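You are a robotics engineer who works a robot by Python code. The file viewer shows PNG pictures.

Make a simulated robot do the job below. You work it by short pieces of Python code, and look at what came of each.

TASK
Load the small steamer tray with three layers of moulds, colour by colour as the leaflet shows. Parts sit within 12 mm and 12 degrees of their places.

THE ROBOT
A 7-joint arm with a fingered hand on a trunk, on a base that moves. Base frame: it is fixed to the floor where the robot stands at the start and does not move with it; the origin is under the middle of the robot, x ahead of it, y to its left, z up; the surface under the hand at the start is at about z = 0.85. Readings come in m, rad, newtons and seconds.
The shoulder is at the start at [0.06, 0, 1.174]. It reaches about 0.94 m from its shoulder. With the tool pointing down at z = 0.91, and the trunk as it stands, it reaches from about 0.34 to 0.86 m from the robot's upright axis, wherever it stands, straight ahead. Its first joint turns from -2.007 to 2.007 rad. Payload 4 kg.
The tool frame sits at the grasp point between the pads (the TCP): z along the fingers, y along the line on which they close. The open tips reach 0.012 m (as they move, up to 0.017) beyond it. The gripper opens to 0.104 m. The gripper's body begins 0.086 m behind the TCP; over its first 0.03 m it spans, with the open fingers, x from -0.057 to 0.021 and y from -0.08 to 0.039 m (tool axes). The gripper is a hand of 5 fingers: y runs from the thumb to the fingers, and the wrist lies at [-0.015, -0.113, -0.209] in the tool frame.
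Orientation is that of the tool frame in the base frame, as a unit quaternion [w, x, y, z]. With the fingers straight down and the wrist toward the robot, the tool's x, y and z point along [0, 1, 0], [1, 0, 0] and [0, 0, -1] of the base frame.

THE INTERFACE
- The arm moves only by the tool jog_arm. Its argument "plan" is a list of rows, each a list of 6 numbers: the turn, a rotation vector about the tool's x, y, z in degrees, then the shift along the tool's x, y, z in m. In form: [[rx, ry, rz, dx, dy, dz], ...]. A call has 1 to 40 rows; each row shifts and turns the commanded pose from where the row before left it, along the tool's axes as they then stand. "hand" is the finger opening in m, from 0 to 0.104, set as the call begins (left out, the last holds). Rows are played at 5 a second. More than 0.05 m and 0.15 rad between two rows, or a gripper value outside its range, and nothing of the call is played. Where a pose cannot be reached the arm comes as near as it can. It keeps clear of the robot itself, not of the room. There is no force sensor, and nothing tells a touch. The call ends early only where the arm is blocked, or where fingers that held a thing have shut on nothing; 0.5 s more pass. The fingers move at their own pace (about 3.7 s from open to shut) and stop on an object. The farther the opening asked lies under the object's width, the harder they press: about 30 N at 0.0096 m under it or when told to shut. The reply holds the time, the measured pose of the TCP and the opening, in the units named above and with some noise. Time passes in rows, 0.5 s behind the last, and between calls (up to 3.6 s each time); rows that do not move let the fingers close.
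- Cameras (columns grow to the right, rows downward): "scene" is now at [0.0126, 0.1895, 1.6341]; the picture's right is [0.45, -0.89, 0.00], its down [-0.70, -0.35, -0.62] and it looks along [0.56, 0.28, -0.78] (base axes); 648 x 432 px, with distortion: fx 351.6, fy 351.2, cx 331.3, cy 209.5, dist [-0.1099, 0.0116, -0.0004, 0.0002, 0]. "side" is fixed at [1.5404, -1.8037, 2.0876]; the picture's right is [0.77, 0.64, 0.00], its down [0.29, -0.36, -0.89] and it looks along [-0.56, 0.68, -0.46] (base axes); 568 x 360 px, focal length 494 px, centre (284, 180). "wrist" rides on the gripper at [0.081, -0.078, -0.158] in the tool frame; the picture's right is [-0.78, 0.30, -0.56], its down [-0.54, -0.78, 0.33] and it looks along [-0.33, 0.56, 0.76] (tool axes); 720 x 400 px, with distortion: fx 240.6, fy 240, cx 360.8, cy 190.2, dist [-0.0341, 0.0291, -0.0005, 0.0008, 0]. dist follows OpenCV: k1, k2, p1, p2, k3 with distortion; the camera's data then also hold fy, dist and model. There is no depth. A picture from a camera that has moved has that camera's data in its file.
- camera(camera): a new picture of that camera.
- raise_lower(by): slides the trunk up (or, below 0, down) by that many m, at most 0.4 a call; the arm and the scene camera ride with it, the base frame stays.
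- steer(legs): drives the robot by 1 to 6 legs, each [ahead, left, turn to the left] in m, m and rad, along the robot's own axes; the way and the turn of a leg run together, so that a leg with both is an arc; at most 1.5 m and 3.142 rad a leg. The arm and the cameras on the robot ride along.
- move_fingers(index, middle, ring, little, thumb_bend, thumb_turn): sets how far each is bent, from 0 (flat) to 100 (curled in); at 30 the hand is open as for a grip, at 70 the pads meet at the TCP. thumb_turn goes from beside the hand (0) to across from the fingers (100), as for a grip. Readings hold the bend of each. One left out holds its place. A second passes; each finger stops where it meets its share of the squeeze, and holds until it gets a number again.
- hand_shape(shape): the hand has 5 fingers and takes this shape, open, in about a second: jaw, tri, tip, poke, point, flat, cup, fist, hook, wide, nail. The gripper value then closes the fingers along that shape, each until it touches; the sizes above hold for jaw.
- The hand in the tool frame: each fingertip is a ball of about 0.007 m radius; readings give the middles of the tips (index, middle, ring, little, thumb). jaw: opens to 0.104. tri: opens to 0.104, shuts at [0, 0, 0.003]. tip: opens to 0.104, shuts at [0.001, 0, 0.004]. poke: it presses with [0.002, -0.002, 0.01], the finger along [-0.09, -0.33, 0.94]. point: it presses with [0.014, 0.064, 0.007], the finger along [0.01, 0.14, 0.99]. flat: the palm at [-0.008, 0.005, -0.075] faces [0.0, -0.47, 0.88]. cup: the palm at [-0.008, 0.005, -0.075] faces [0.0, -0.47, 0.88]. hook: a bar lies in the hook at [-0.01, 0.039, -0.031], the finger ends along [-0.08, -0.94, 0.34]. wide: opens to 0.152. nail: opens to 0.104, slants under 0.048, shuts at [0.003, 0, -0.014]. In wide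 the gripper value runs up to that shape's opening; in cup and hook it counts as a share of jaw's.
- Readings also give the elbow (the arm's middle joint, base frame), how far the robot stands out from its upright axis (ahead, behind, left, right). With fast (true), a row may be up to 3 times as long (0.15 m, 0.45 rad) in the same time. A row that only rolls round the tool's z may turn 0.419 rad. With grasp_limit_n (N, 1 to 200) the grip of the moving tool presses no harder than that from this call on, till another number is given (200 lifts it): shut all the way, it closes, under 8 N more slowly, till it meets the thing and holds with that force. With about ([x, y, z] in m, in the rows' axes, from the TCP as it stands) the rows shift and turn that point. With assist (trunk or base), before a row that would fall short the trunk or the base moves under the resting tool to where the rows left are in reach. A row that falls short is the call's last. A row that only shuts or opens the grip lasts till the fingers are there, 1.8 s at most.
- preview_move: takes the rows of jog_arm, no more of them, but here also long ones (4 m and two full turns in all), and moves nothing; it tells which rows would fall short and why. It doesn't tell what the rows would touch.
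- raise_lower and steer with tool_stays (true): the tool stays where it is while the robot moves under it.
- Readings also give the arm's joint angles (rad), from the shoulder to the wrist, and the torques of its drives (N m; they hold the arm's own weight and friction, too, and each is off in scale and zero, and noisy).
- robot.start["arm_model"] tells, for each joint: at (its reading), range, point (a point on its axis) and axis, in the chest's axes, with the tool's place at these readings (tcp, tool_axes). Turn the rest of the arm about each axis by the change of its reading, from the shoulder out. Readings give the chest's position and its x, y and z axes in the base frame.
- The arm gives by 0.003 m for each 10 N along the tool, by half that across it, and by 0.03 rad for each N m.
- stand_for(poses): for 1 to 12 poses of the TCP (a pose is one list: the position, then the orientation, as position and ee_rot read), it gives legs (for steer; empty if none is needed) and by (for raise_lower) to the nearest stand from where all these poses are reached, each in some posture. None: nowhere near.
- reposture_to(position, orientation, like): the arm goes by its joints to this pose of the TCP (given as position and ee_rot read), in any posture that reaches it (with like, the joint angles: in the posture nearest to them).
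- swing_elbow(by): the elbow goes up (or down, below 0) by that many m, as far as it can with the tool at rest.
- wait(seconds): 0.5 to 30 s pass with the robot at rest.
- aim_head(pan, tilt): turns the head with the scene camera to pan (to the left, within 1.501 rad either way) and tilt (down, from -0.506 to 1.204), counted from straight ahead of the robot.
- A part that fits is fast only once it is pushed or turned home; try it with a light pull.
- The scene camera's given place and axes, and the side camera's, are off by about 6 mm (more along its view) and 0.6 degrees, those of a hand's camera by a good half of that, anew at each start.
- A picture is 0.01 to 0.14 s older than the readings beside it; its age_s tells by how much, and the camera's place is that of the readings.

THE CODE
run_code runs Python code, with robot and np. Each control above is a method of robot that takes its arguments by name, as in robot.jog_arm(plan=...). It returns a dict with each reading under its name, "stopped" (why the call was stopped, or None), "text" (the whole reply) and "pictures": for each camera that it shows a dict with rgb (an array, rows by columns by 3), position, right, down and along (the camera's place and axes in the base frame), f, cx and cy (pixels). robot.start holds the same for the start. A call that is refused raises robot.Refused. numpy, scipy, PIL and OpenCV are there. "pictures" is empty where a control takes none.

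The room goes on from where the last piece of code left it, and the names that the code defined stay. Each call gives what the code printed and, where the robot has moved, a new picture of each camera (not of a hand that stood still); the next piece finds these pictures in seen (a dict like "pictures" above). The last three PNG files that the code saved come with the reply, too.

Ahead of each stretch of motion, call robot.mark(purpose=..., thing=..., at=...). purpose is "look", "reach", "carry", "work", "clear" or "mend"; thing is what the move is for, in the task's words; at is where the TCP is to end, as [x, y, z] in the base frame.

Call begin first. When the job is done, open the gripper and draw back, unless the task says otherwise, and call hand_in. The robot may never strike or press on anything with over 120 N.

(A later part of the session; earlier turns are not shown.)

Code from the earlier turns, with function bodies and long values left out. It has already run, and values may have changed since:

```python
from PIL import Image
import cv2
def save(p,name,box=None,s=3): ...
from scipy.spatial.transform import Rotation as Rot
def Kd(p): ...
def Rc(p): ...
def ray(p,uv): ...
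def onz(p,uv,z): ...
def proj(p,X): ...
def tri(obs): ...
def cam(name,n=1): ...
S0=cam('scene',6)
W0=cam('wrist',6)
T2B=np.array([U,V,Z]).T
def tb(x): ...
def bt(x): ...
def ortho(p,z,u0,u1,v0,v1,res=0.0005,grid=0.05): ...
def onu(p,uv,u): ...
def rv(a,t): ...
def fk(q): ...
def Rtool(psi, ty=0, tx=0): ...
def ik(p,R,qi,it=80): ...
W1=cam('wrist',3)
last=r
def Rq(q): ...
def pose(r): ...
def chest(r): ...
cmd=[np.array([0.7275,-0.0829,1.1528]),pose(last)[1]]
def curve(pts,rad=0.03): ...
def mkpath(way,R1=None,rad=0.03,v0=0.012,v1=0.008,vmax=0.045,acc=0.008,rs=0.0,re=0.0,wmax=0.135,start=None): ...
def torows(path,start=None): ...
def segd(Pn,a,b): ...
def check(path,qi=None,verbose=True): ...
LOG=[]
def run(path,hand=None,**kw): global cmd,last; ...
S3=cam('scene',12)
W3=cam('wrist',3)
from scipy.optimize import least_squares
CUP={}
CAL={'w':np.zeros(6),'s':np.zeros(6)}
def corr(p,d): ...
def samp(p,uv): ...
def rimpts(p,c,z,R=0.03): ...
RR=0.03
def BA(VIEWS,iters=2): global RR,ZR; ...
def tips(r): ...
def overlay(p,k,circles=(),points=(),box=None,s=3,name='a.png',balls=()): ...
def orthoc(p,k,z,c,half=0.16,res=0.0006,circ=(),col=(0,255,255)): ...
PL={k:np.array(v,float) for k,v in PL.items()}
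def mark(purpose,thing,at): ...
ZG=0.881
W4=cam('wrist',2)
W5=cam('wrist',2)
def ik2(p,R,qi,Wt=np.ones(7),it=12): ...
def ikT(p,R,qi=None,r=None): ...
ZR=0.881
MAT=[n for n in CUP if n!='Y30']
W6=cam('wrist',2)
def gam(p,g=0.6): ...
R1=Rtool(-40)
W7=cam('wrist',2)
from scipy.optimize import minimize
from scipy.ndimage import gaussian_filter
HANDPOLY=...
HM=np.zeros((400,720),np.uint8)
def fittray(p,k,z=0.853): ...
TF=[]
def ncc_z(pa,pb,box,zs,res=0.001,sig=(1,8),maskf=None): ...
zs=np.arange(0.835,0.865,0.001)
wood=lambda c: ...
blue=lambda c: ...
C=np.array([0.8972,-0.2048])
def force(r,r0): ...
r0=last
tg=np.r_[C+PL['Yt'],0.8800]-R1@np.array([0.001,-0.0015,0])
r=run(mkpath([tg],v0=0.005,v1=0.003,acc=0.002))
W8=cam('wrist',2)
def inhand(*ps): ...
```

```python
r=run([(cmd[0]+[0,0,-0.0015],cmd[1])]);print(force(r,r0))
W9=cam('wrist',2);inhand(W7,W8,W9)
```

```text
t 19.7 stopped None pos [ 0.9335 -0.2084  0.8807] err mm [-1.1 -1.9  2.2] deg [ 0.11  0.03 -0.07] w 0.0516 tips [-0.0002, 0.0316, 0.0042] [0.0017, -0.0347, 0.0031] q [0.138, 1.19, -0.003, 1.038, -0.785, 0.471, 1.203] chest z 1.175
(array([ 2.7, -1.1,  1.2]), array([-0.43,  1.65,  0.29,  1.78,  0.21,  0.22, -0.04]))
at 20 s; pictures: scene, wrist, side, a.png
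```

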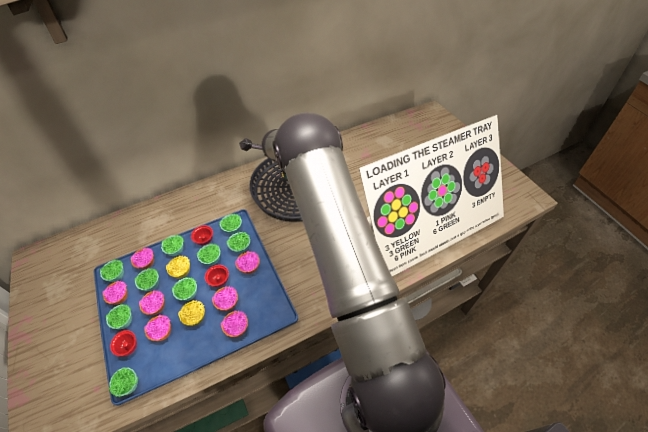

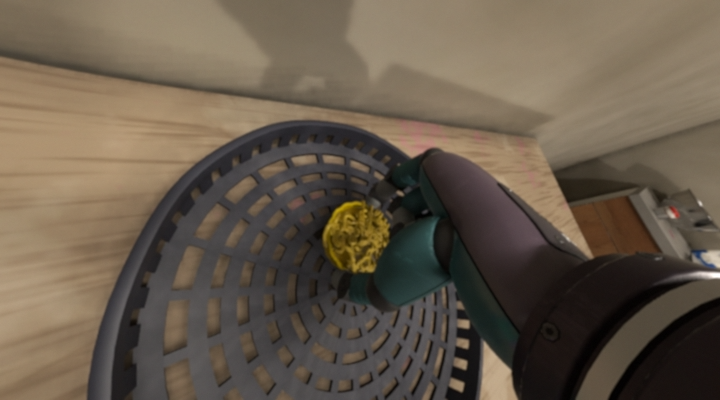

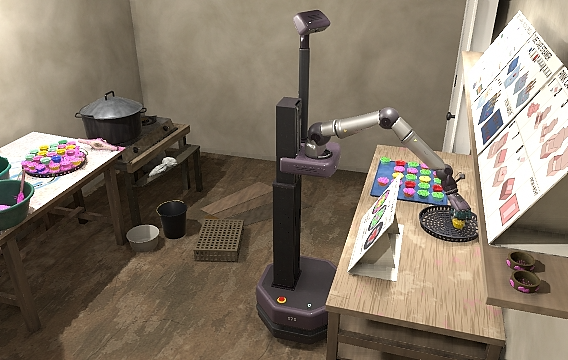

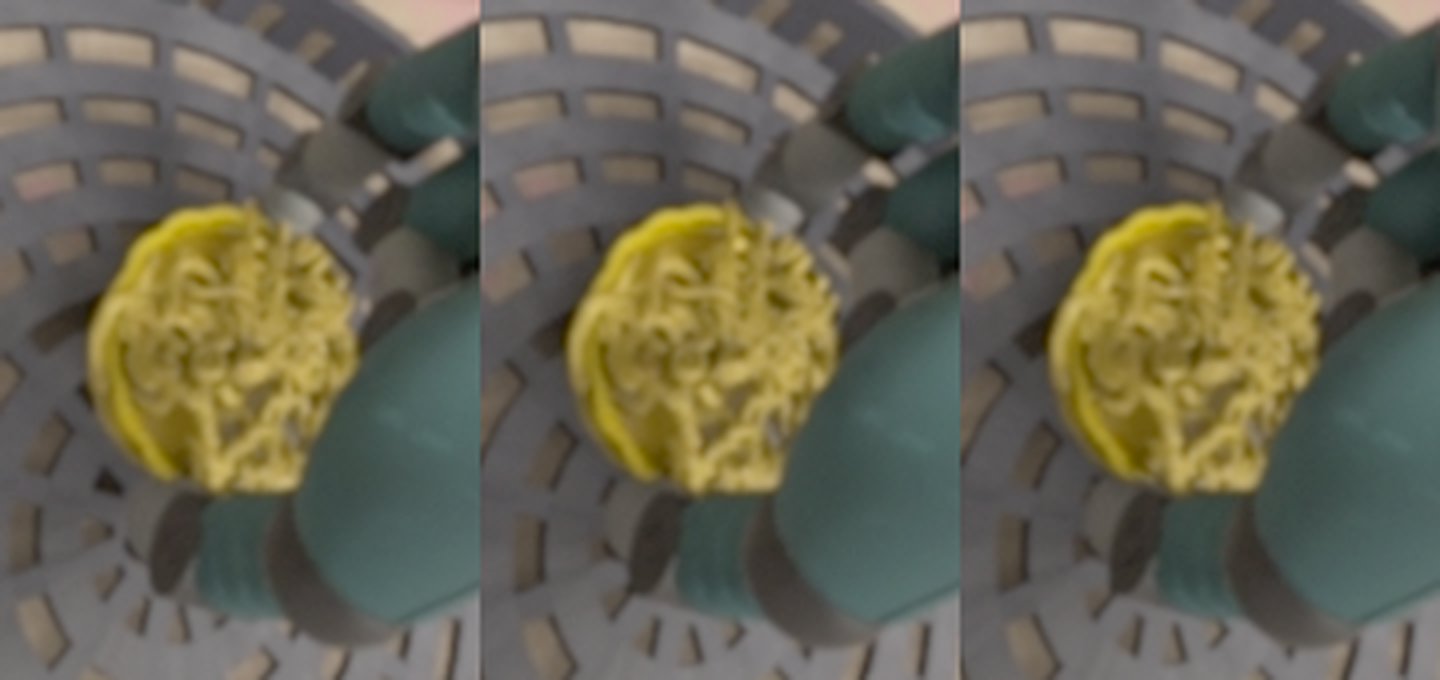

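```python
mark('clear','yellow mould',cmd[0]+[0,0,0.04])
r=run([(cmd[0]+[0,0,0.001],cmd[1])],hand=0.07) if False else run([tuple(cmd)],hand=0.07)
W10=cam('wrist',2);inhand(W8,W9,W10)
TRAY={'Yt':C+PL['Yt']}
def clr(c,psi,others,d=0.043,rf=0.0085):
    n=np.array([np.cos(np.radians(psi)),np.sin(np.radians(psi))])
    return min([np.linalg.norm(c+s*d*n-o)-0.03-rf for o in others for s in (1,-1)]+[0.05])
def p_reach(g,psi,start=None,zc=0.935,ty=0):
    p0=(start or cmd)[0]
    z0=max(zc,p0[2]+0.05)
    return mkpath([[p0[0],p0[1],z0],[g[0],g[1],max(g[2]+0.06,z0-0.03)],g],Rtool(psi,ty),rad=[(z0-p0[2]-0.018,0.06),(0.06,0.04)],v0=0.008,v1=0.006,rs=0.02,re=0.025,start=start)
def p_carry(t,psi,start=None,ty=0,hover=0.04,zc=0.95):
    p0=(start or cmd)[0]
    z1=max(zc,t[2]+hover+0.025);z0=max(p0[2]+0.07,z1-0.02)
    return mkpath([[p0[0],p0[1],z0],[t[0],t[1],z1],t+[0,0,hover]],Rtool(psi,ty),rad=[(z0-p0[2]-0.033,0.05),(0.05,0.025)],v0=0.006,v1=0.008,rs=0.035,re=0.01,start=start,acc=0.006)
ZP=0.8800
for n in ['Y32','Y12']:
  for ps in [40,-40]:
    print(n,ps,clr(CUP[n],ps,[CUP[m] for m in MAT if m!=n]))
    pa=p_reach(np.r_[CUP[n],ZG],ps);Q,_,_=check(pa)
    pb=p_carry(np.r_[C+PL['Yl'],ZP],20,start=pa[-1]);check(pb,Q[-1])
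print([(ps,round(clr(C+PL['Yl'],ps,TRAY.values()),4)) for ps in (0,5,10,15,20)])
```

```text
t 21.2 stopped None pos [ 0.9341 -0.2062  0.8776] err mm [-0.5  0.3 -0.9] deg [ 0.09  0.14 -0.07] w 0.0712 tips [-0.0003, 0.0415, 0.0037] [0.0002, -0.0432, 0.003] q [0.136, 1.194, -0.005, 1.04, -0.785, 0.468, 1.206] chest z 1.1749
Y32 40 0.007894277752617883
rows 19 ikerr 0.0000 leaf clear 0.120 min|q6| 0.03 max dq 0.15 qend [-0.87  0.84 -0.43  2.05 -0.72 -0.49  0.77]
rows 19 ikerr 0.0000 leaf clear 0.072 min|q6| 0.34 max dq 0.13 qend [-0.    1.08 -0.5   1.28 -1.72 -0.71  1.57]
Y32 -40 0.007328030920497643
rows 19 ikerr 0.0000 leaf clear 0.120 min|q6| 0.43 max dq 0.12 qend [-0.99  0.88 -0.21  1.79 -0.86  0.67  2.3 ]
rows 19 ikerr 0.0000 leaf clear 0.073 min|q6| 0.05 max dq 0.22 qend [-0.08  1.12 -0.65  1.28 -1.6  -0.79  1.56]
Y12 40 0.00807374544693197
rows 18 ikerr 0.0000 leaf clear 0.120 min|q6| 0.00 max dq 0.11 qend [-0.12  0.98  0.33  1.6  -1.15 -0.    0.68]
rows 17 ikerr 0.0000 leaf clear 0.024 min|q6| 0.00 max dq 0.11 qend [ 0.81  1.27  0.97  1.28 -0.96  0.48 -0.16]
Y12 -40 0.00789012686479102
rows 17 ikerr 0.0000 leaf clear 0.120 min|q6| 0.47 max dq 0.10 qend [-0.7   1.04 -0.12  1.37 -0.82  0.76  1.98]
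rows 17 ikerr 0.0000 leaf clear 0.024 min|q6| 0.16 max dq 0.28 qend [ 0.81  1.27  0.98  1.28 -0.96  0.49 -0.15]
[(0, np.float64(-0.0042)), (5, np.float64(-0.0006)), (10, np.float64(0.0031)), (15, np.float64(0.0068)), (20, np.float64(0.0106))]
at 21 s; pictures: scene, wrist, side, a.png
```

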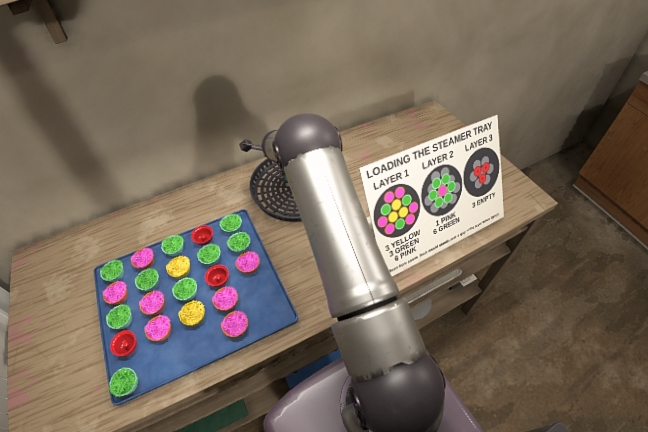

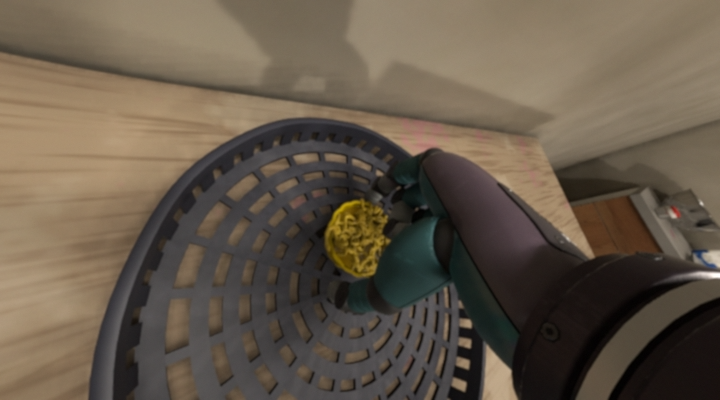

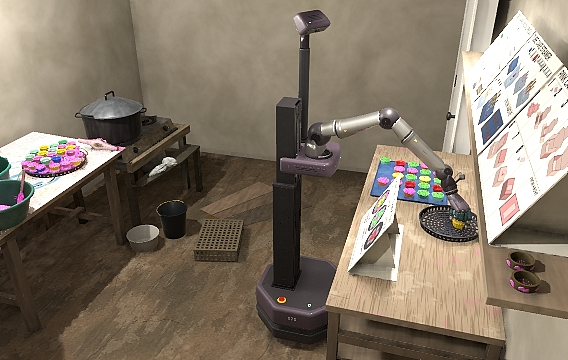

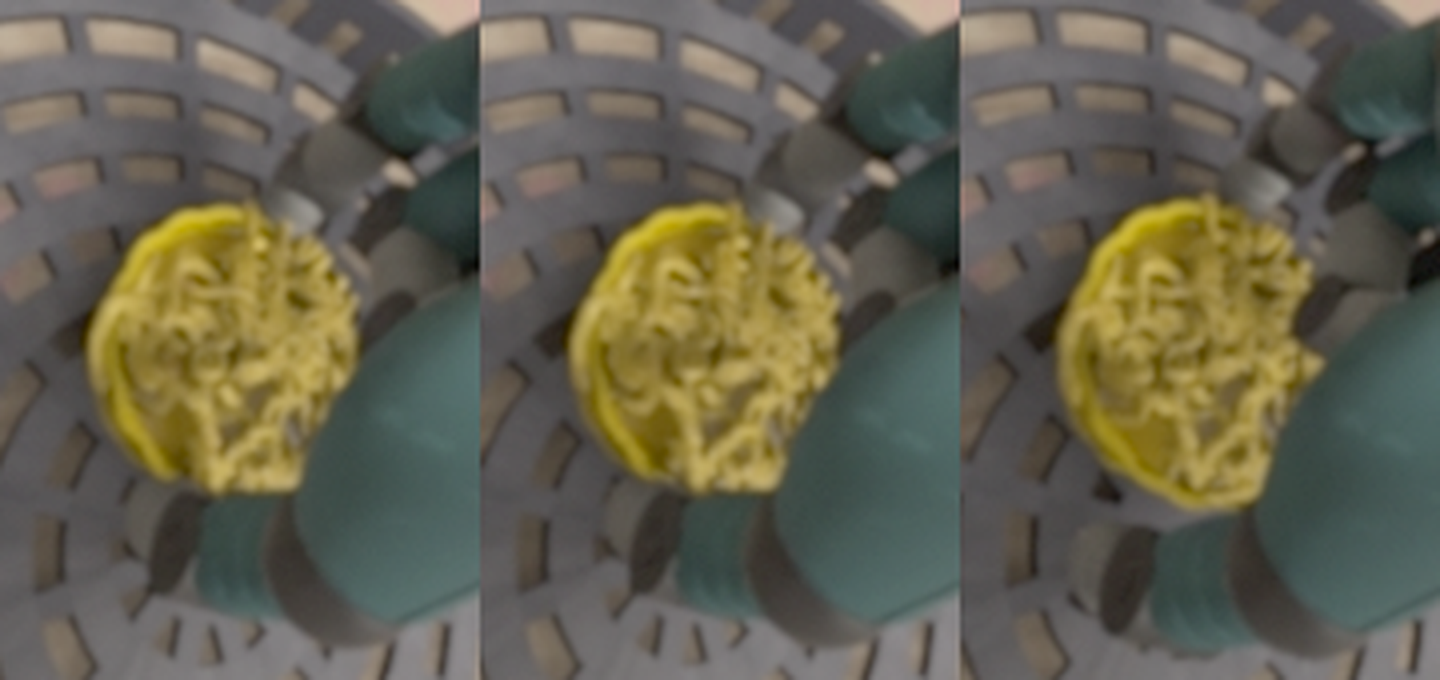

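```python
SEQ=[('Y32',-45,'Yl',-75),('Y12',-42,'Yr',-30),
 ('G00',-30,'Gl',-30),('G10',-35,'Gr',12),('G11',-45,'Gb',-75),
 ('P20',-55,'Ptr',-72),('P41',-50,'Ptl',-60),('P31',-40,'Pr',-30),('P33',-40,'Pbr',-60),('P23',-40,'Pbl',12),('P03',-38,'Pl',0),
 ('P14',-38,'2c',-30),('G02',-30,'2_-30',-75),('G22',-30,'2_30',-30),('G13',-20,'2_-90',-30),('G04',-10,'2_-150',-75),('G24',-38,'2_150',12),('G44',-10,'2_90',0),
 ('R01',-30,'3_-60',-30),('R21',-30,'3_60',-30),('R34',-20,'3_180',-75)]
def zof(pl): return ZP+0.029*({'2':1,'3':2}.get(pl[0],0))
def simseq(SEQ,dz=0):
    global last
    keep=last;last=dict(last);last['chest position']=np.array(last['chest position'])+[0,0,dz]
    st=tuple(cmd);q=ikT(*cmd)[0];mat=list(MAT);tr=dict(TRAY)
    try:
      for n,ps,pl,pp in SEQ:
        mat.remove(n);c1=clr(CUP[n],ps,[CUP[m] for m in mat])
        c2=clr(C+PL[pl],pp,[v for k,v in tr.items() if zof(k)==zof(pl)]);tr[pl]=C+PL[pl]
        pa=p_reach(np.r_[CUP[n],ZG],ps,start=st);Q,e1,l1=check(pa,q,False)
        t=np.r_[C+PL[pl],zof(pl)]
        pb=p_carry(t,pp,start=pa[-1])+[(t,Rtool(pp))];Q2,e2,l2=check(pb,Q[-1],False);q=Q2[-1];st=pb[-1]
        print(f'{n} {ps} clr {c1*1e3:.0f} e {e1:.4f} q6 {Q[:,5].min():.2f}',np.round(Q[-1],1),f'| {pl} {pp} clr {c2*1e3:.0f} e {e2:.4f} leaf {l2:.3f} q6 {Q2[:,5].min():.2f}',np.round(q,1))
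    finally: last=keep
simseq(SEQ)
print(robot.preview_move(plan=[[0,0,0,0,0,-0.02]]))
```

```text
Y32 -45 clr 11 e 0.0000 q6 0.45 [-1.   0.9 -0.2  1.8 -0.8  0.7  2.3] | Yl -75 clr 7 e 0.0000 leaf 0.185 q6 0.73 [-0.1  1.2 -0.2  1.1 -0.6  0.8  1.7]
Y12 -42 clr 9 e 0.0000 q6 0.77 [-0.7  1.1 -0.2  1.4 -0.7  0.8  2. ] | Yr -30 clr 18 e 0.0000 leaf 0.066 q6 0.20 [ 0.2  1.1 -0.   1.3 -0.8  0.2  1.1]
G00 -30 clr 1 e 0.0000 q6 0.20 [-0.4  1.  -0.3  1.5 -0.9  0.3  1.7] | Gl -30 clr 18 e 0.0000 leaf 0.150 q6 0.34 [ 0.   1.2 -0.   1.1 -0.8  0.4  1.1]
G10 -35 clr 4 e 0.0000 q6 0.27 [-0.6  1.  -0.4  1.7 -0.9  0.3  1.9] | Gr 12 clr 5 e 0.0000 leaf -0.008 q6 0.17 [ 0.7  1.5  1.   0.8 -0.8  0.6 -0.4]
G11 -45 clr 11 e 0.0000 q6 0.20 [-0.7  1.  -0.2  1.5 -0.8  0.6  2. ] | Gb -75 clr 7 e 0.0000 leaf 0.138 q6 0.64 [-0.1  1.1 -0.3  1.4 -0.6  0.7  1.8]
P20 -55 clr 14 e 0.0000 q6 0.52 [-0.7  0.9 -0.3  1.8 -0.8  0.5  2.2] | Ptr -72 clr 5 e 0.1217 leaf 0.104 q6 0.52 [ 0.1  1.8 -0.1  0.  -0.5  1.3  1.3]
P41 -50 clr 15 e 0.0895 q6 0.57 [-1.1  0.8 -0.3  2.1 -0.8  0.6  2.5] | Ptl -60 clr -4 e 0.0000 leaf 0.155 q6 0.57 [ 0.   1.5 -0.1  0.4 -0.5  1.   1.3]
P31 -40 clr 7 e 0.0000 q6 0.43 [-1.   0.9 -0.4  2.  -0.9  0.4  2.3] | Pr -30 clr 18 e 0.0000 leaf 0.024 q6 0.18 [ 0.4  1.1  0.1  1.2 -0.9  0.3  1. ]
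P33 -40 clr 8 e 0.0000 q6 0.20 [-1.   1.  -0.2  1.5 -0.7  0.8  2.2] | Pbr -60 clr -4 e 0.0000 leaf 0.074 q6 0.38 [ 0.   1.  -0.3  1.4 -0.7  0.4  1.6]
P23 -40 clr 8 e 0.0000 q6 0.38 [-0.9  1.1 -0.2  1.4 -0.7  0.9  2.1] | Pbl 12 clr 5 e 0.0000 leaf 0.029 q6 -0.03 [ 0.7  1.1  0.6  1.6 -1.3  0.1  0.6]
P03 -38 clr 7 e 0.0000 q6 0.13 [-0.5  1.3  0.3  0.8 -1.1  1.1  1.8] | Pl 0 clr -4 e 0.0000 leaf 0.095 q6 0.16 [ 0.3  1.1  0.4  1.4 -1.2  0.2  0.9]
P14 -38 clr 6 e 0.0000 q6 0.16 [-0.7  1.3  0.3  0.8 -1.   1.2  1.9] | 2c -30 clr 50 e 0.0000 leaf 0.096 q6 0.38 [ 0.3  1.   0.2  1.3 -1.1  0.4  1.2]
G02 -30 clr 33 e 0.0000 q6 0.38 [-0.4  1.1  0.2  1.2 -1.1  0.8  1.8] | 2_-30 -75 clr 7 e 0.0000 leaf 0.127 q6 0.80 [ 0.1  1.4  0.1  0.6 -0.8  1.1  1.5]
G22 -30 clr 33 e 0.0000 q6 0.74 [-0.6  0.9  0.1  1.7 -1.3  0.7  2.3] | 2_30 -30 clr 18 e 0.0000 leaf 0.123 q6 0.53 [ 0.2  1.2  0.3  1.  -1.   0.5  1.1]
G13 -20 clr 35 e 0.0000 q6 0.53 [-0.6  1.1  0.2  1.3 -1.2  0.8  1.9] | 2_-90 -30 clr 18 e 0.0000 leaf 0.057 q6 0.36 [ 0.4  1.1  0.2  1.2 -1.   0.4  1. ]
G04 -10 clr 50 e 0.0000 q6 0.36 [-0.6  1.3  0.3  0.8 -1.1  0.8  1.5] | 2_-150 -75 clr 7 e 0.0000 leaf 0.127 q6 0.79 [ 0.1  1.  -0.   1.3 -0.9  0.8  1.8]
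G24 -38 clr 6 e 0.0000 q6 0.79 [-0.8  1.2  0.2  1.1 -1.   1.1  2.1] | 2_150 12 clr 5 e 0.0000 leaf 0.018 q6 0.16 [ 0.8  1.1  0.8  1.5 -1.1  0.3  0.2]
G44 -10 clr 7 e 0.0000 q6 -0.13 [-1.6  1.1 -0.7  1.6 -0.1  0.5  1.6] | 2_90 0 clr -4 e 0.0000 leaf 0.090 q6 0.05 [ 0.4  1.   0.3  1.3 -0.6  0.2  0.3]
R01 -30 clr 50 e 0.0000 q6 0.20 [-0.7  1.1 -0.5  1.4 -0.4  0.4  1.4] | 3_-60 -30 clr 50 e 0.0000 leaf 0.106 q6 0.34 [ 0.2  1.  -0.1  1.2 -0.3  0.3  0.6]
R21 -30 clr 50 e 0.0000 q6 0.20 [-1.1  1.  -0.7  1.9 -0.3  0.2  1.5] | 3_60 -30 clr 18 e 0.0000 leaf 0.149 q6 0.20 [-0.   1.  -0.2  1.2 -0.3  0.3  0.7]
R34 -20 clr 50 e 0.0000 q6 0.32 [-1.4  1.1 -0.6  1.4 -0.2  0.6  1.7] | 3_180 -75 clr 7 e 0.0000 leaf 0.159 q6 0.62 [-0.3  1.1 -0.7  1.2 -0.   0.7  1.4]
{'stopped': None, 'text': 'every row is in reach\nfingertips at the last pose, as now bent (base frame): [[0.979, 0.17, 0.894], [0.934, 0.174, 0.945], [0.924, 0.16, 0.955], [0.92, 0.149, 0.961], [0.898, 0.194, 0.895]]', 'every row is in reach': '', 'fingertips at the last pose, as now bent (base frame)': [[0.979, 0.17, 0.894], [0.934, 0.174, 0.945], [0.924, 0.16, 0.955], [0.92, 0.149, 0.961], [0.898, 0.194, 0.895]], 'pictures': {}}
at 21 s; pictures: scene, wrist, side
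```

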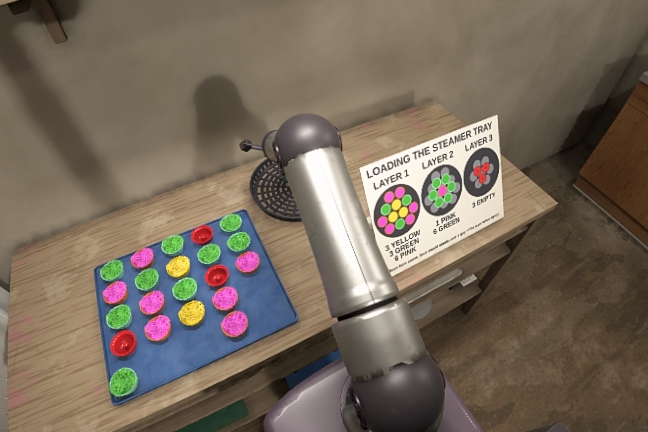

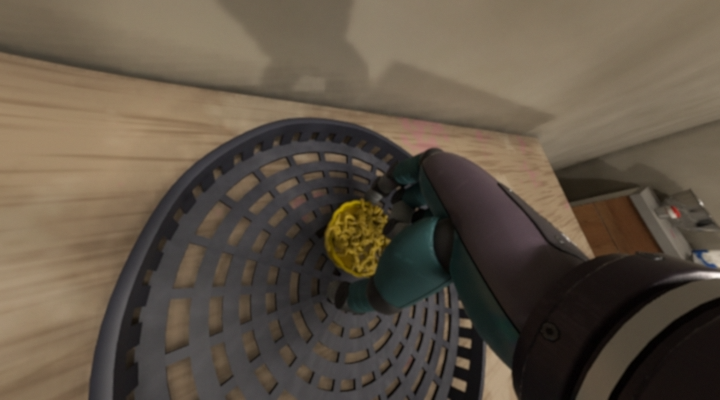

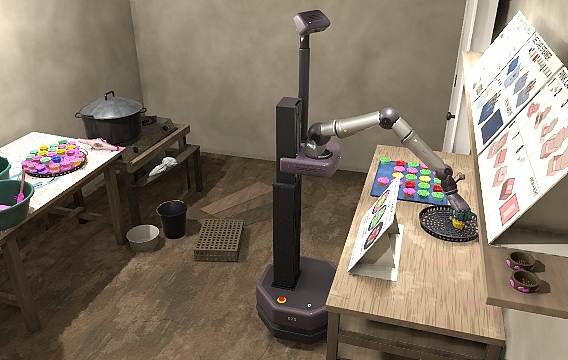

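```python
SEQ=[('Y32',-50,'Yl',-75,0),('Y12',-42,'Yr',-30,0),
 ('G00',-40,'Gl',-35,0),('G10',-40,'Gr',15,-22),('G11',-52,'Gb',-76,0),
 ('P20',-60,'Ptr',-74,8),('P41',-55,'Ptl',-60,0),('P31',-42,'Pr',-38,0),('P33',-45,'Pbr',-60,0),('P23',-40,'Pbl',15,-22),('P03',-38,'Pl',0,0),
 ('P14',-38,'2c',-35,0),('G02',-50,'2_-30',-75,0),('G22',-30,'2_30',-30,0),('G13',-35,'2_-90',-35,0),('G24',-40,'2_-150',-75,0),('G04',15,'2_150',15,-22),('G44',-15,'2_90',0,0),
 ('R01',-30,'3_-60',-30,0),('R21',-30,'3_60',-30,0),('R34',-30,'3_180',-75,0)]
def simseq(SEQ):
    st=tuple(cmd);q=ikT(*cmd)[0];mat=list(MAT);tr=dict(TRAY)
    for n,ps,pl,pp,ty in SEQ:
        mat.remove(n);c1=clr(CUP[n],ps,[CUP[m] for m in mat])
        c2=clr(C+PL[pl],pp,[v for k,v in tr.items() if zof(k)==zof(pl)]);tr[pl]=C+PL[pl]
        pa=p_reach(np.r_[CUP[n],ZG],ps,start=st,ty=ty);Q,e1,l1=check(pa,q,False)
        t=np.r_[C+PL[pl],zof(pl)]
        pb=p_carry(t,pp,start=pa[-1],ty=ty)+[(t,Rtool(pp,ty))];Q2,e2,l2=check(pb,Q[-1],False);q=Q2[-1];st=pb[-1]
        print(f'{n} {ps} clr {c1*1e3:.0f} e {e1:.4f} q6 {Q[:,5].min():.2f}',np.round(Q[-1],1),f'| {pl} {pp} clr {c2*1e3:.0f} e {e2:.4f} leaf {l2:.3f} q6 {Q2[:,5].min():.2f}',np.round(q,1))
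simseq(SEQ)
```

```text
Y32 -50 clr 15 e 0.0000 q6 0.47 [-1.   0.9 -0.2  1.7 -0.8  0.8  2.3] | Yl -75 clr 7 e 0.0000 leaf 0.185 q6 0.78 [-0.1  1.2 -0.2  1.1 -0.6  0.8  1.7]
Y12 -42 clr 9 e 0.0000 q6 0.77 [-0.7  1.1 -0.2  1.4 -0.8  0.8  2. ] | Yr -30 clr 18 e 0.0000 leaf 0.066 q6 0.20 [ 0.2  1.1 -0.   1.3 -0.9  0.2  1.1]
G00 -40 clr 8 e 0.0000 q6 0.20 [-0.4  1.  -0.2  1.4 -0.8  0.5  1.8] | Gl -35 clr 14 e 0.0000 leaf 0.160 q6 0.44 [ 0.   1.2 -0.1  1.1 -0.7  0.4  1.2]
G10 -40 clr 8 e 0.0000 q6 0.44 [-0.5  1.1 -0.2  1.4 -0.8  0.9  1.6] | Gr 15 clr 7 e 0.0000 leaf 0.028 q6 0.22 [ 0.5  1.2  0.4  1.1 -1.   0.2  0.1]
G11 -52 clr 16 e 0.0000 q6 0.15 [-0.8  1.  -0.4  1.5 -0.5  0.7  1.9] | Gb -76 clr 8 e 0.0000 leaf 0.139 q6 0.63 [-0.2  1.1 -0.4  1.3 -0.4  0.6  1.7]
P20 -60 clr 11 e 0.0000 q6 0.32 [-0.9  1.  -0.6  1.9 -0.5  0.3  2.2] | Ptr -74 clr 6 e 0.0000 leaf 0.126 q6 0.32 [ 0.1  1.5 -0.3  0.4 -0.3  0.9  1.5]
P41 -55 clr 19 e 0.0000 q6 0.52 [-1.2  0.9 -0.5  2.1 -0.5  0.5  2.3] | Ptl -60 clr -4 e 0.0000 leaf 0.162 q6 0.54 [-0.   1.5 -0.3  0.4 -0.4  1.   1.3]
P31 -42 clr 9 e 0.0000 q6 0.37 [-1.2  0.9 -0.6  2.  -0.6  0.4  2.1] | Pr -38 clr 12 e 0.0000 leaf 0.040 q6 0.20 [ 0.3  1.1 -0.1  1.2 -0.7  0.3  1. ]
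P33 -45 clr 12 e 0.0000 q6 0.25 [-1.2  1.  -0.3  1.5 -0.5  0.8  2.1] | Pbr -60 clr -4 e 0.0000 leaf 0.074 q6 0.34 [-0.   1.1 -0.4  1.4 -0.5  0.3  1.4]
P23 -40 clr 8 e 0.0000 q6 0.34 [-0.9  1.3 -0.2  0.9 -0.5  1.3  1.6] | Pbl 15 clr 7 e 0.0000 leaf 0.104 q6 -0.43 [-0.5  1.1 -0.8  1.7 -0.9 -0.4  0.9]
P03 -38 clr 7 e 0.0000 q6 -0.43 [-0.7  1.3 -0.1  0.8 -0.6  1.   1.7] | Pl 0 clr -4 e 0.0000 leaf 0.103 q6 0.10 [ 0.3  1.   0.2  1.4 -0.9  0.1  0.6]
P14 -38 clr 6 e 0.0000 q6 0.10 [-0.9  1.3 -0.2  0.8 -0.5  1.1  1.8] | 2c -35 clr 50 e 0.0000 leaf 0.116 q6 0.31 [ 0.1  1.  -0.2  1.3 -0.6  0.3  1. ]
G02 -50 clr 20 e 0.0000 q6 0.31 [-0.7  1.2 -0.3  1.  -0.4  0.9  1.8] | 2_-30 -75 clr 7 e 0.0000 leaf 0.148 q6 0.94 [ 0.   1.4 -0.3  0.6 -0.3  1.   1.4]
G22 -30 clr 33 e 0.0000 q6 0.46 [-1.   1.  -0.4  1.7 -0.7  0.5  1.9] | 2_30 -30 clr 18 e 0.0000 leaf 0.141 q6 0.39 [ 0.1  1.2 -0.   1.  -0.6  0.4  0.9]
G13 -35 clr 29 e 0.0000 q6 0.43 [-0.9  1.1 -0.3  1.2 -0.6  0.8  1.8] | 2_-90 -35 clr 14 e 0.0000 leaf 0.073 q6 0.31 [ 0.2  1.1 -0.1  1.2 -0.6  0.3  0.9]
G24 -40 clr 8 e 0.0000 q6 0.31 [-1.1  1.2 -0.3  1.  -0.4  1.   1.9] | 2_-150 -75 clr 7 e 0.0000 leaf 0.130 q6 0.66 [-0.1  1.1 -0.5  1.3 -0.4  0.7  1.5]
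G04 15 clr 50 e 0.0000 q6 0.65 [-0.8  1.4 -0.1  0.7 -0.7  0.8  0.9] | 2_150 15 clr 7 e 0.0000 leaf 0.080 q6 -0.19 [-0.1  0.9 -0.4  1.6 -0.9 -0.2  0.5]
G44 -15 clr 7 e 0.0000 q6 -0.19 [-1.7  1.1 -0.8  1.6  0.1  0.6  1.5] | 2_90 0 clr -4 e 0.0000 leaf 0.092 q6 0.06 [ 0.3  1.   0.3  1.3 -0.5  0.2  0.2]
R01 -30 clr 50 e 0.0000 q6 0.19 [-0.7  1.1 -0.5  1.4 -0.2  0.4  1.3] | 3_-60 -30 clr 50 e 0.0000 leaf 0.108 q6 0.33 [ 0.1  1.  -0.2  1.2 -0.2  0.3  0.5]
R21 -30 clr 50 e 0.0000 q6 0.19 [-1.1  1.  -0.7  1.9 -0.1  0.2  1.4] | 3_60 -30 clr 18 e 0.0000 leaf 0.150 q6 0.19 [-0.1  1.  -0.3  1.2 -0.1  0.3  0.6]
R34 -30 clr 50 e 0.0000 q6 0.33 [-1.4  1.2 -0.7  1.3 -0.   0.8  1.7] | 3_180 -75 clr 7 e 0.0000 leaf 0.159 q6 0.72 [-0.3  1.2 -0.8  1.2  0.1  0.7  1.3]
at 21 s; pictures: none, as the robot has not moved
```

```python
COL={'Y':'yellow mould','G':'green mould','P':'pink mould','R':'empty mould'}
def matfit(p,names,k='w'):
    pc=corr(p,CAL[k]);o=bt(pc['position']);Vs=[];cs=[]
    for n in names:
        if np.linalg.norm(CUP[n]-cmd[0][:2])>0.17 and k=='w': continue
        uv=rimpts(pc,CUP[n],ZR,RR)
        if k=='w' and len(uv): uv=uv[HM2[np.round(uv[:,1]).astype(int),np.round(uv[:,0]).astype(int)]==0]
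        if len(uv)>=8: Vs.append(bt(ray(pc,uv)));cs+=[CUP[n]]*len(uv)
    if not cs: return None
    v=np.concatenate(Vs);cs=np.array(cs)
    def f(d):
        X=o+v*((ZR+d[2]-o[2])/v[:,2])[:,None]
        return np.r_[(np.linalg.norm(X[:,:2]-cs-d[:2],axis=1)-0.0303)/0.001,d[2]/0.001]
    s=least_squares(f,np.zeros(3),loss='cauchy',f_scale=0.7,x_scale=0.001);return np.round(s.x*1000,1),len(cs)
HM2=np.zeros((400,720),np.uint8);cv2.fillPoly(HM2,[np.array([[322,310],[326,280],[370,272],[383,235],[380,205],[364,200],[372,170],[430,143],[500,172],[590,250],[720,260],[720,400],[505,400],[455,295],[390,320],[335,322]],np.int32)],255)
def trayview(p,k,z,name='b.png',p2=None,k2='s'):
    lay=[v for kk,v in PL.items() if abs(zof(kk)-z)<0.012]
    circ=[(C+v,0.030) for v in lay]+([(C,0.14)] if z<0.89 else [])
    ims=[orthoc(gam(p,0.8),k,z,C,half=0.15,res=0.0004,circ=circ)]
    if p2 is not None: ims.append(orthoc(p2,k2,z,C,half=0.15,res=0.0004,circ=circ))
    Image.fromarray(np.hstack(ims)).save(name)
n,ps,pl,pp,ty=SEQ[0]
g=np.r_[CUP[n],ZG]-Rtool(ps,ty)@np.array([0,-0.001,0])
mark('reach',COL[n[0]],g)
p0=cmd[0]
pa=mkpath([[p0[0],p0[1],0.94],[g[0],g[1],0.95],g+[0,0,0.025]],Rtool(ps,ty),rad=[(0.04,0.06),(0.06,0.04)],v0=0.008,v1=0.01,rs=0.02,re=0.0);check(pa)
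r=run(pa)
Wa=cam('wrist',2);Sa=cam('scene',3);print(matfit(Wa,MAT))
overlay(Wa,'w',[(np.r_[CUP[m],ZR],RR) for m in MAT],box=(200,110,480,360),s=4,balls=tips(last)[[0,4]]-[0,0,0.025],name='a.png')
trayview(W10,'w',0.88,p2=Sa)
```

```text
rows 18 ikerr 0.0000 leaf clear 0.120 min|q6| 0.47 max dq 0.13 qend [-0.93  0.84 -0.15  1.73 -0.75  0.83  2.31]
t 25.3 stopped None pos [0.627  0.1909 0.9089] err mm [-0.5  4.7  2.9] deg [ 0.13 -0.1   0.2 ] w 0.0712 tips [-0.0003, 0.0415, 0.0037] [0.0002, -0.0432, 0.003] q [-0.925, 0.831, -0.134, 1.731, -0.757, 0.84, 2.302] chest z 1.174
(array([0.4, 0.1, 1.2]), 269)
at 25 s; pictures: scene, wrist, side, a.png, b.png
```

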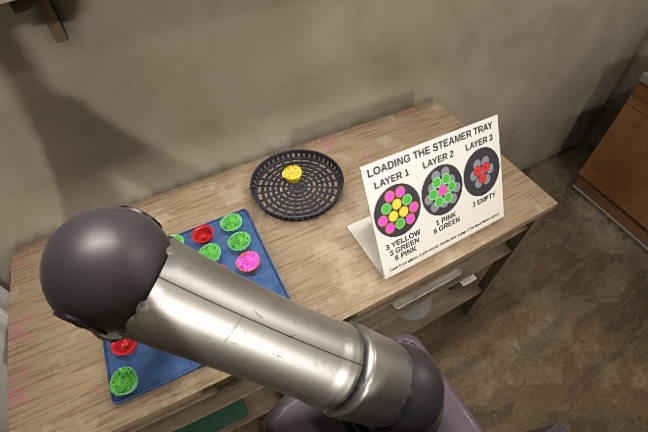

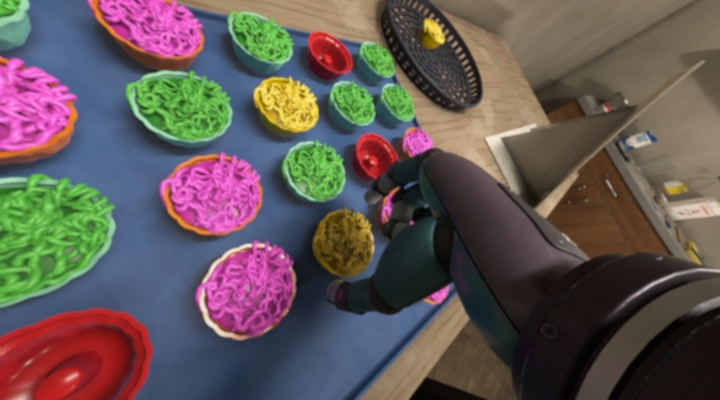

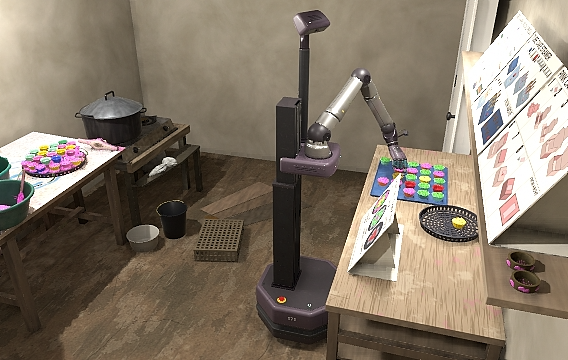

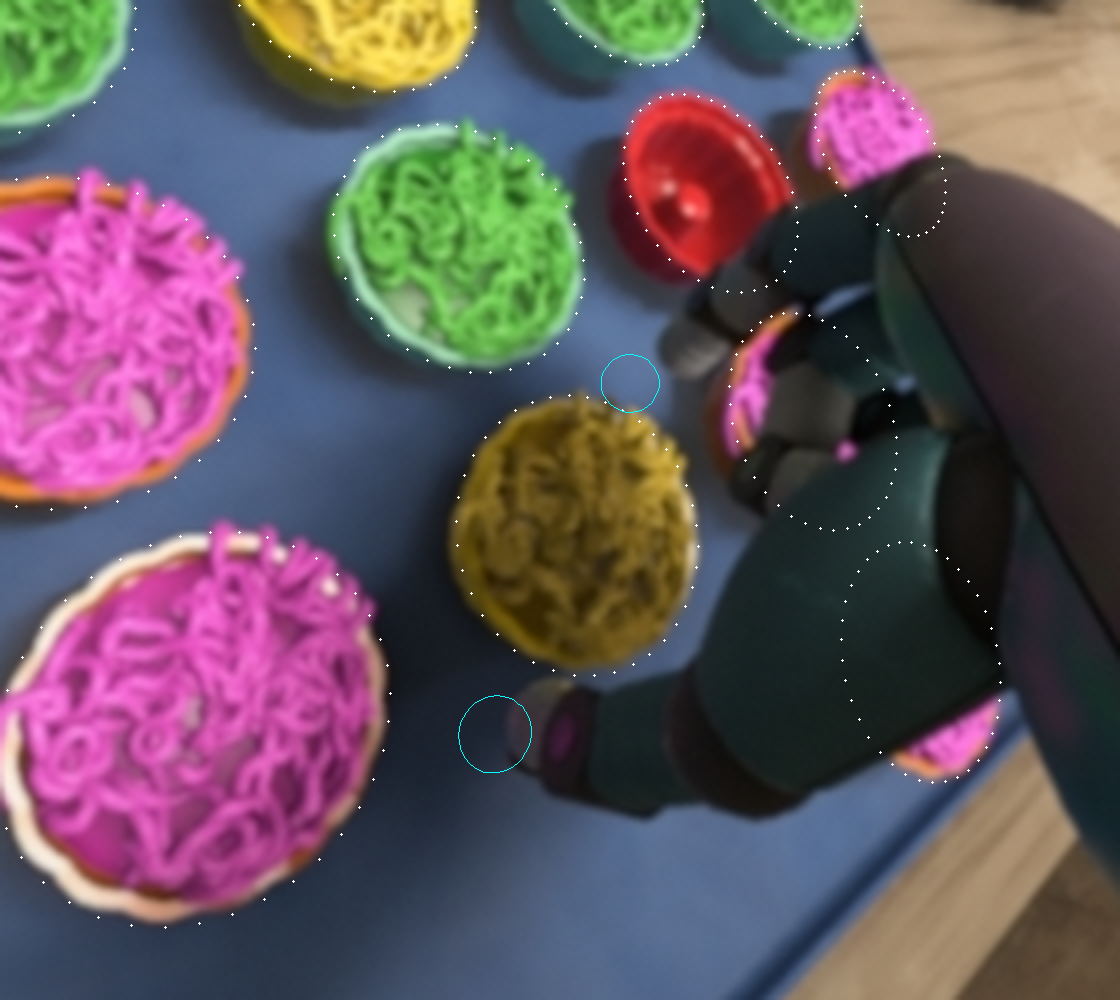

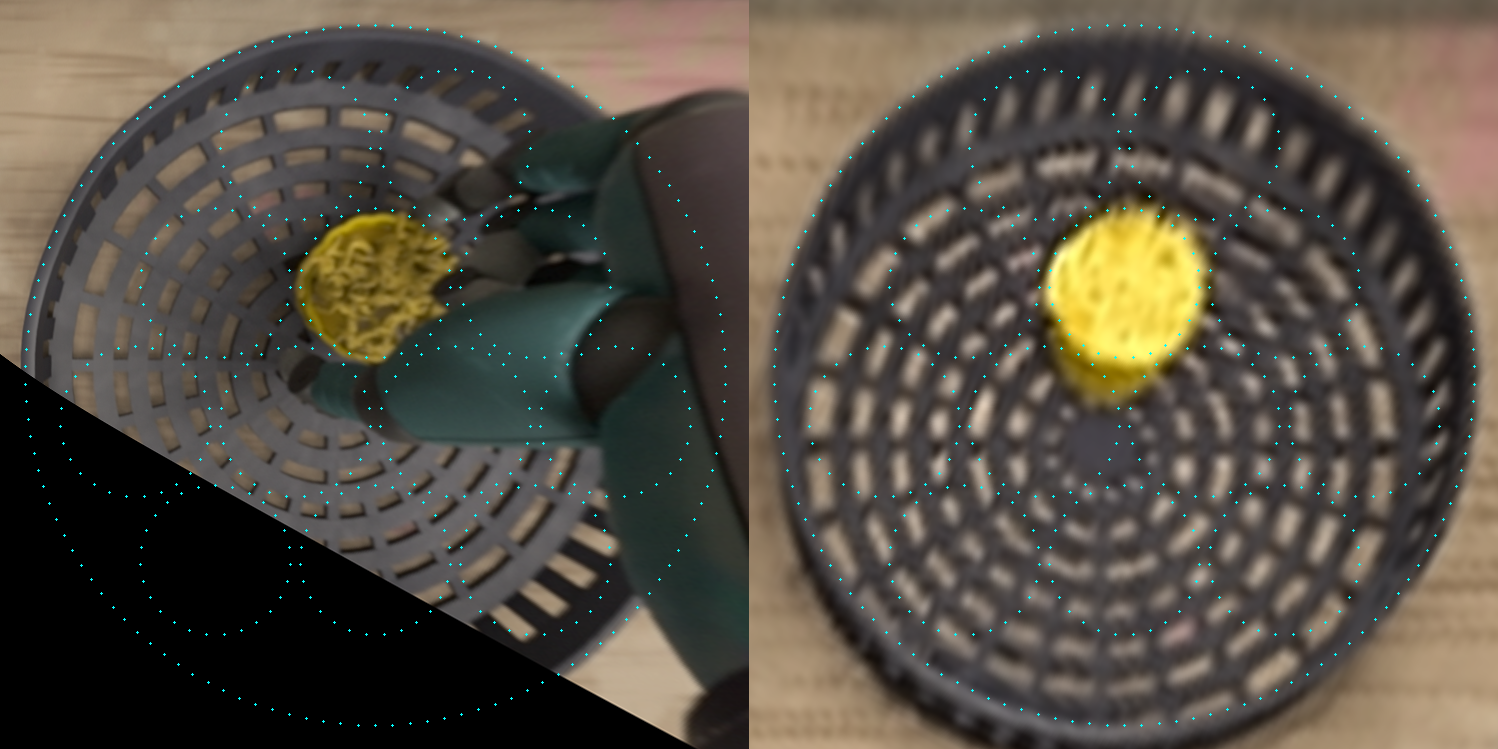

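```python
def orth(R):
    u,_,vt=np.linalg.svd(R);return u@vt
p_,R_=pose(robot.start);Wst=robot.start['pictures']['wrist']
RCT=R_.T@T2B.T@orth(Rc(Wst)).T;TCT=R_.T@(bt(Wst['position'])-p_);print(TCT,RCT)
def wpose(W):
    R=T2B.T@orth(Rc(W)).T@RCT.T;return bt(W['position'])-R@TCT,R
for Wx,l in [(W3,LOG[0]),(W4,LOG[1]),(W5,LOG[2]),(W6,LOG[3]),(W7,LOG[4]),(W8,LOG[5]),(W9,LOG[6]),(W10,LOG[7]),(Wa,LOG[8]),(seen['wrist'],LOG[8]),(cam('wrist'),LOG[8])]:
    p,R=wpose(Wx);print(np.round((p-l[0])*1e3,1),np.round((p-l[2])*1e3,1),np.round(np.degrees(Rot.from_matrix(R@l[1].T).as_rotvec()),2),np.round(np.degrees(Rot.from_matrix(R.T@l[3]).as_rotvec()),2))
print(last['text'])
```

```text
[ 0.0811 -0.0788 -0.1603] [[-0.7768 -0.5345 -0.333 ]
 [ 0.2952 -0.7761  0.5573]
 [-0.5563  0.3346  0.7607]]
[-1.1  0.1 -2. ] [ 0.2 -0.6 -1.2] [0.1  0.19 0.03] [-0.05  0.02  0.11]
[-0.7  1.2 -0.8] [-0.2  0.2 -2.8] [ 0.11  0.29 -0.01] [-0.13  0.08  0.06]
[-0.9  0.9 -1. ] [-0.2  0.3 -2.8] [ 0.09  0.29 -0.03] [-0.12  0.1   0.04]
[-0.1  1.  -0.7] [-0.3  0.  -0.6] [0.1  0.22 0.04] [-0.07  0.04  0.12]
[-1.1 -2.2 -1.9] [ 0.8 -1.4 -1.7] [ 0.11  0.25 -0.02] [-0.01  0.12  0.06]
[-0.7 -1.2 -0.9] [ 0.8 -0.1 -1.1] [ 0.06  0.19 -0.04] [-0.03  0.05  0.03]
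[-1.4 -0.1  1.2] [-0.3  1.8 -1. ] [-0.    0.18 -0.07] [-0.04  0.18  0.01]
[-2.   0.2 -1.7] [-1.5 -0.1 -0.8] [ 0.03  0.25 -0.08] [-0.05  0.11 -0.01]
[0.7 3.  1.5] [ 1.2 -1.7 -1.4] [0.16 0.14 0.1 ] [-0.18  0.16 -0.1 ]
[0.7 3.  1.5] [ 1.2 -1.7 -1.4] [0.16 0.14 0.1 ] [-0.18  0.16 -0.1 ]
[0.7 3.  1.5] [ 1.2 -1.7 -1.4] [0.16 0.14 0.1 ] [-0.18  0.16 -0.1 ]
time: 25.3
position: [0.4996, 0.4242, 0.9089]
ee_rot: [-0.001, 0.85, 0.527, 0.001]
gripper_width: 0.0712
shape: tip
bend: [43.0, 93.0, 95.0, 96.0, 42.0, 100.0]
fingertips: [[-0.0003, 0.0415, 0.0037], [-0.0086, -0.003, -0.0466], [-0.0257, -0.0064, -0.0552], [-0.0375, -0.0093, -0.062], [0.0002, -0.0432, 0.003]]
joint angles: [-0.925, 0.831, -0.134, 1.731, -0.757, 0.84, 2.302]
joint torques: [-0.97, -12.22, -2.68, -4.11, -0.52, 0.69, 0.09]
elbow: [0.305, 0.2831, 1.41]
joints allow a turn about the tool's z of: [2.094, -0.698]
trunk travel left (down, up): [-0.754, 0.236]
robot x, y, heading: [0.1925, 0.0048, 0.416]
stands out: [0.497, 0.276, 0.385, 0.276]
chest position: [0.1911, 0.0111, 1.174]
chest axes: [[0.9138, 0.4063, -0.0012], [-0.4063, 0.9138, -0.002], [0.0003, 0.0023, 1.0]]
head pan, tilt: [-0.499, 0.88]
at 25 s; pictures: none, as the robot has not moved
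```

```python
prs=[(W3,LOG[0]),(W4,LOG[1]),(W5,LOG[2]),(W6,LOG[3]),(W7,LOG[4]),(W8,LOG[5]),(W9,LOG[6]),(W10,LOG[7]),(Wa,LOG[8])]
TCT=np.mean([l[3].T@(bt(Wx['position'])-l[2]) for Wx,l in prs],0);RCT=orth(np.mean([l[3].T@T2B.T@orth(Rc(Wx)).T for Wx,l in prs],0));print(TCT)
TCT=np.clip(TCT,np.array([0.081,-0.078,-0.158])-0.0005,np.array([0.081,-0.078,-0.158])+0.0005)
def anchor(W,mat=False):
    global cmd
    pw,Rw=wpose(W);pr,Rr=pose(last);p=0.6*pw+0.4*pr
    if mat:
        m=matfit(W,MAT)
        if m is not None and m[1]>=25:
            d=m[0]/1000;p=np.r_[(0.75*(pw-d)+0.25*p)[:2],(0.4*(pw-d)+0.6*p)[2]]
        print('matfit',m)
    print('anchor shift',np.round((p-cmd[0])*1e3,1))
    cmd=[p,orth(0.5*cmd[1]+0.25*Rw+0.25*Rr)]
def gpos(n,ps,ty,dx=0):
    R=Rtool(ps,ty);o=R@np.array([0,-0.001,0.003]);o[2]-=0.003
    return np.r_[CUP[n],ZG]-o+dx*Rtool(ps)[:,0]
def grasp(step,dx=0):
    global Wg,Wh
    n,ps,pl,pp,ty=step
    anchor(cam('wrist',2),True)
    run(mkpath([gpos(n,ps,ty,dx)],Rtool(ps,ty),v0=0.01,v1=0.006))
    Wg=cam('wrist',2)
    r=run([tuple(cmd)],hand=0.0,grasp_limit_n=8)
    Wh=cam('wrist',2)
    assert 0.047<r['gripper_width']<0.06, 'grip width odd'
    MAT.remove(n)
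def tpos(pl,pp,ty,dx=0,sh=(0,0)):
    R=Rtool(pp,ty);o=R@np.array([0.0003,-0.0017,0.003]);o[2]-=0.003
    return np.r_[C+PL[pl]+sh,zof(pl)]-o+dx*Rtool(pp)[:,0]
def carry(step,dx=0,sh=(0,0),hover=0.035,minleaf=0.025):
    global Wc,rc
    n,ps,pl,pp,ty=step;t=tpos(pl,pp,ty,dx,sh)
    pb=p_carry(t,pp,ty=ty,hover=hover);Q,e,l=check(pb)
    assert e<0.002 and l>minleaf
    txt=robot.preview_move(plan=torows(pb+[(t,Rtool(pp,ty))]))['text'];assert txt.startswith('every row'),txt
    mark('carry',COL[n[0]],t);rc=run(pb);Wc=cam('wrist',2);anchor(Wc)
    inhand(Wg,Wh,Wc);trayview(Wc,'w',zof(pl))
grasp(SEQ[0]);carry(SEQ[0])
```

```text
[ 0.0813 -0.0784 -0.1588]
matfit (array([0.4, 0.1, 1.3]), 272)
anchor shift [0.2 3.2 2.7]
t 26.3 stopped None pos [0.6271 0.1839 0.8861] err mm [-0.4 -2.4 -0.9] deg [0.11 0.02 0.2 ] w 0.0712 tips [-0.0003, 0.0415, 0.0037] [0.0002, -0.0432, 0.003] q [-0.93, 0.883, -0.15, 1.733, -0.771, 0.794, 2.335] chest z 1.174
t 27.9 stopped None pos [0.6272 0.1839 0.8861] err mm [-0.3 -2.3 -0.9] deg [0.11 0.02 0.2 ] w 0.0517 tips [0.0002, 0.0309, 0.0039] [0.0003, -0.0362, 0.0032] q [-0.93, 0.883, -0.15, 1.733, -0.771, 0.792, 2.335] chest z 1.174
rows 19 ikerr 0.0000 leaf clear 0.192 min|q6| 0.79 max dq 0.08 qend [-0.09  1.11 -0.21  1.09 -0.58  0.87  1.7 ]
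t 32.2 stopped None pos [ 0.8782 -0.1781  0.9189] err mm [-0.7 -3.6 -2.1] deg [0.12 0.11 0.03] w 0.0516 tips [0.0002, 0.0309, 0.0039] [0.0003, -0.0362, 0.0032] q [-0.094, 1.101, -0.215, 1.108, -0.581, 0.86, 1.7] chest z 1.1737
anchor shift [-0.8 -3.3 -1.6]
at 32 s; pictures: scene, wrist, side, a.png, b.png
```

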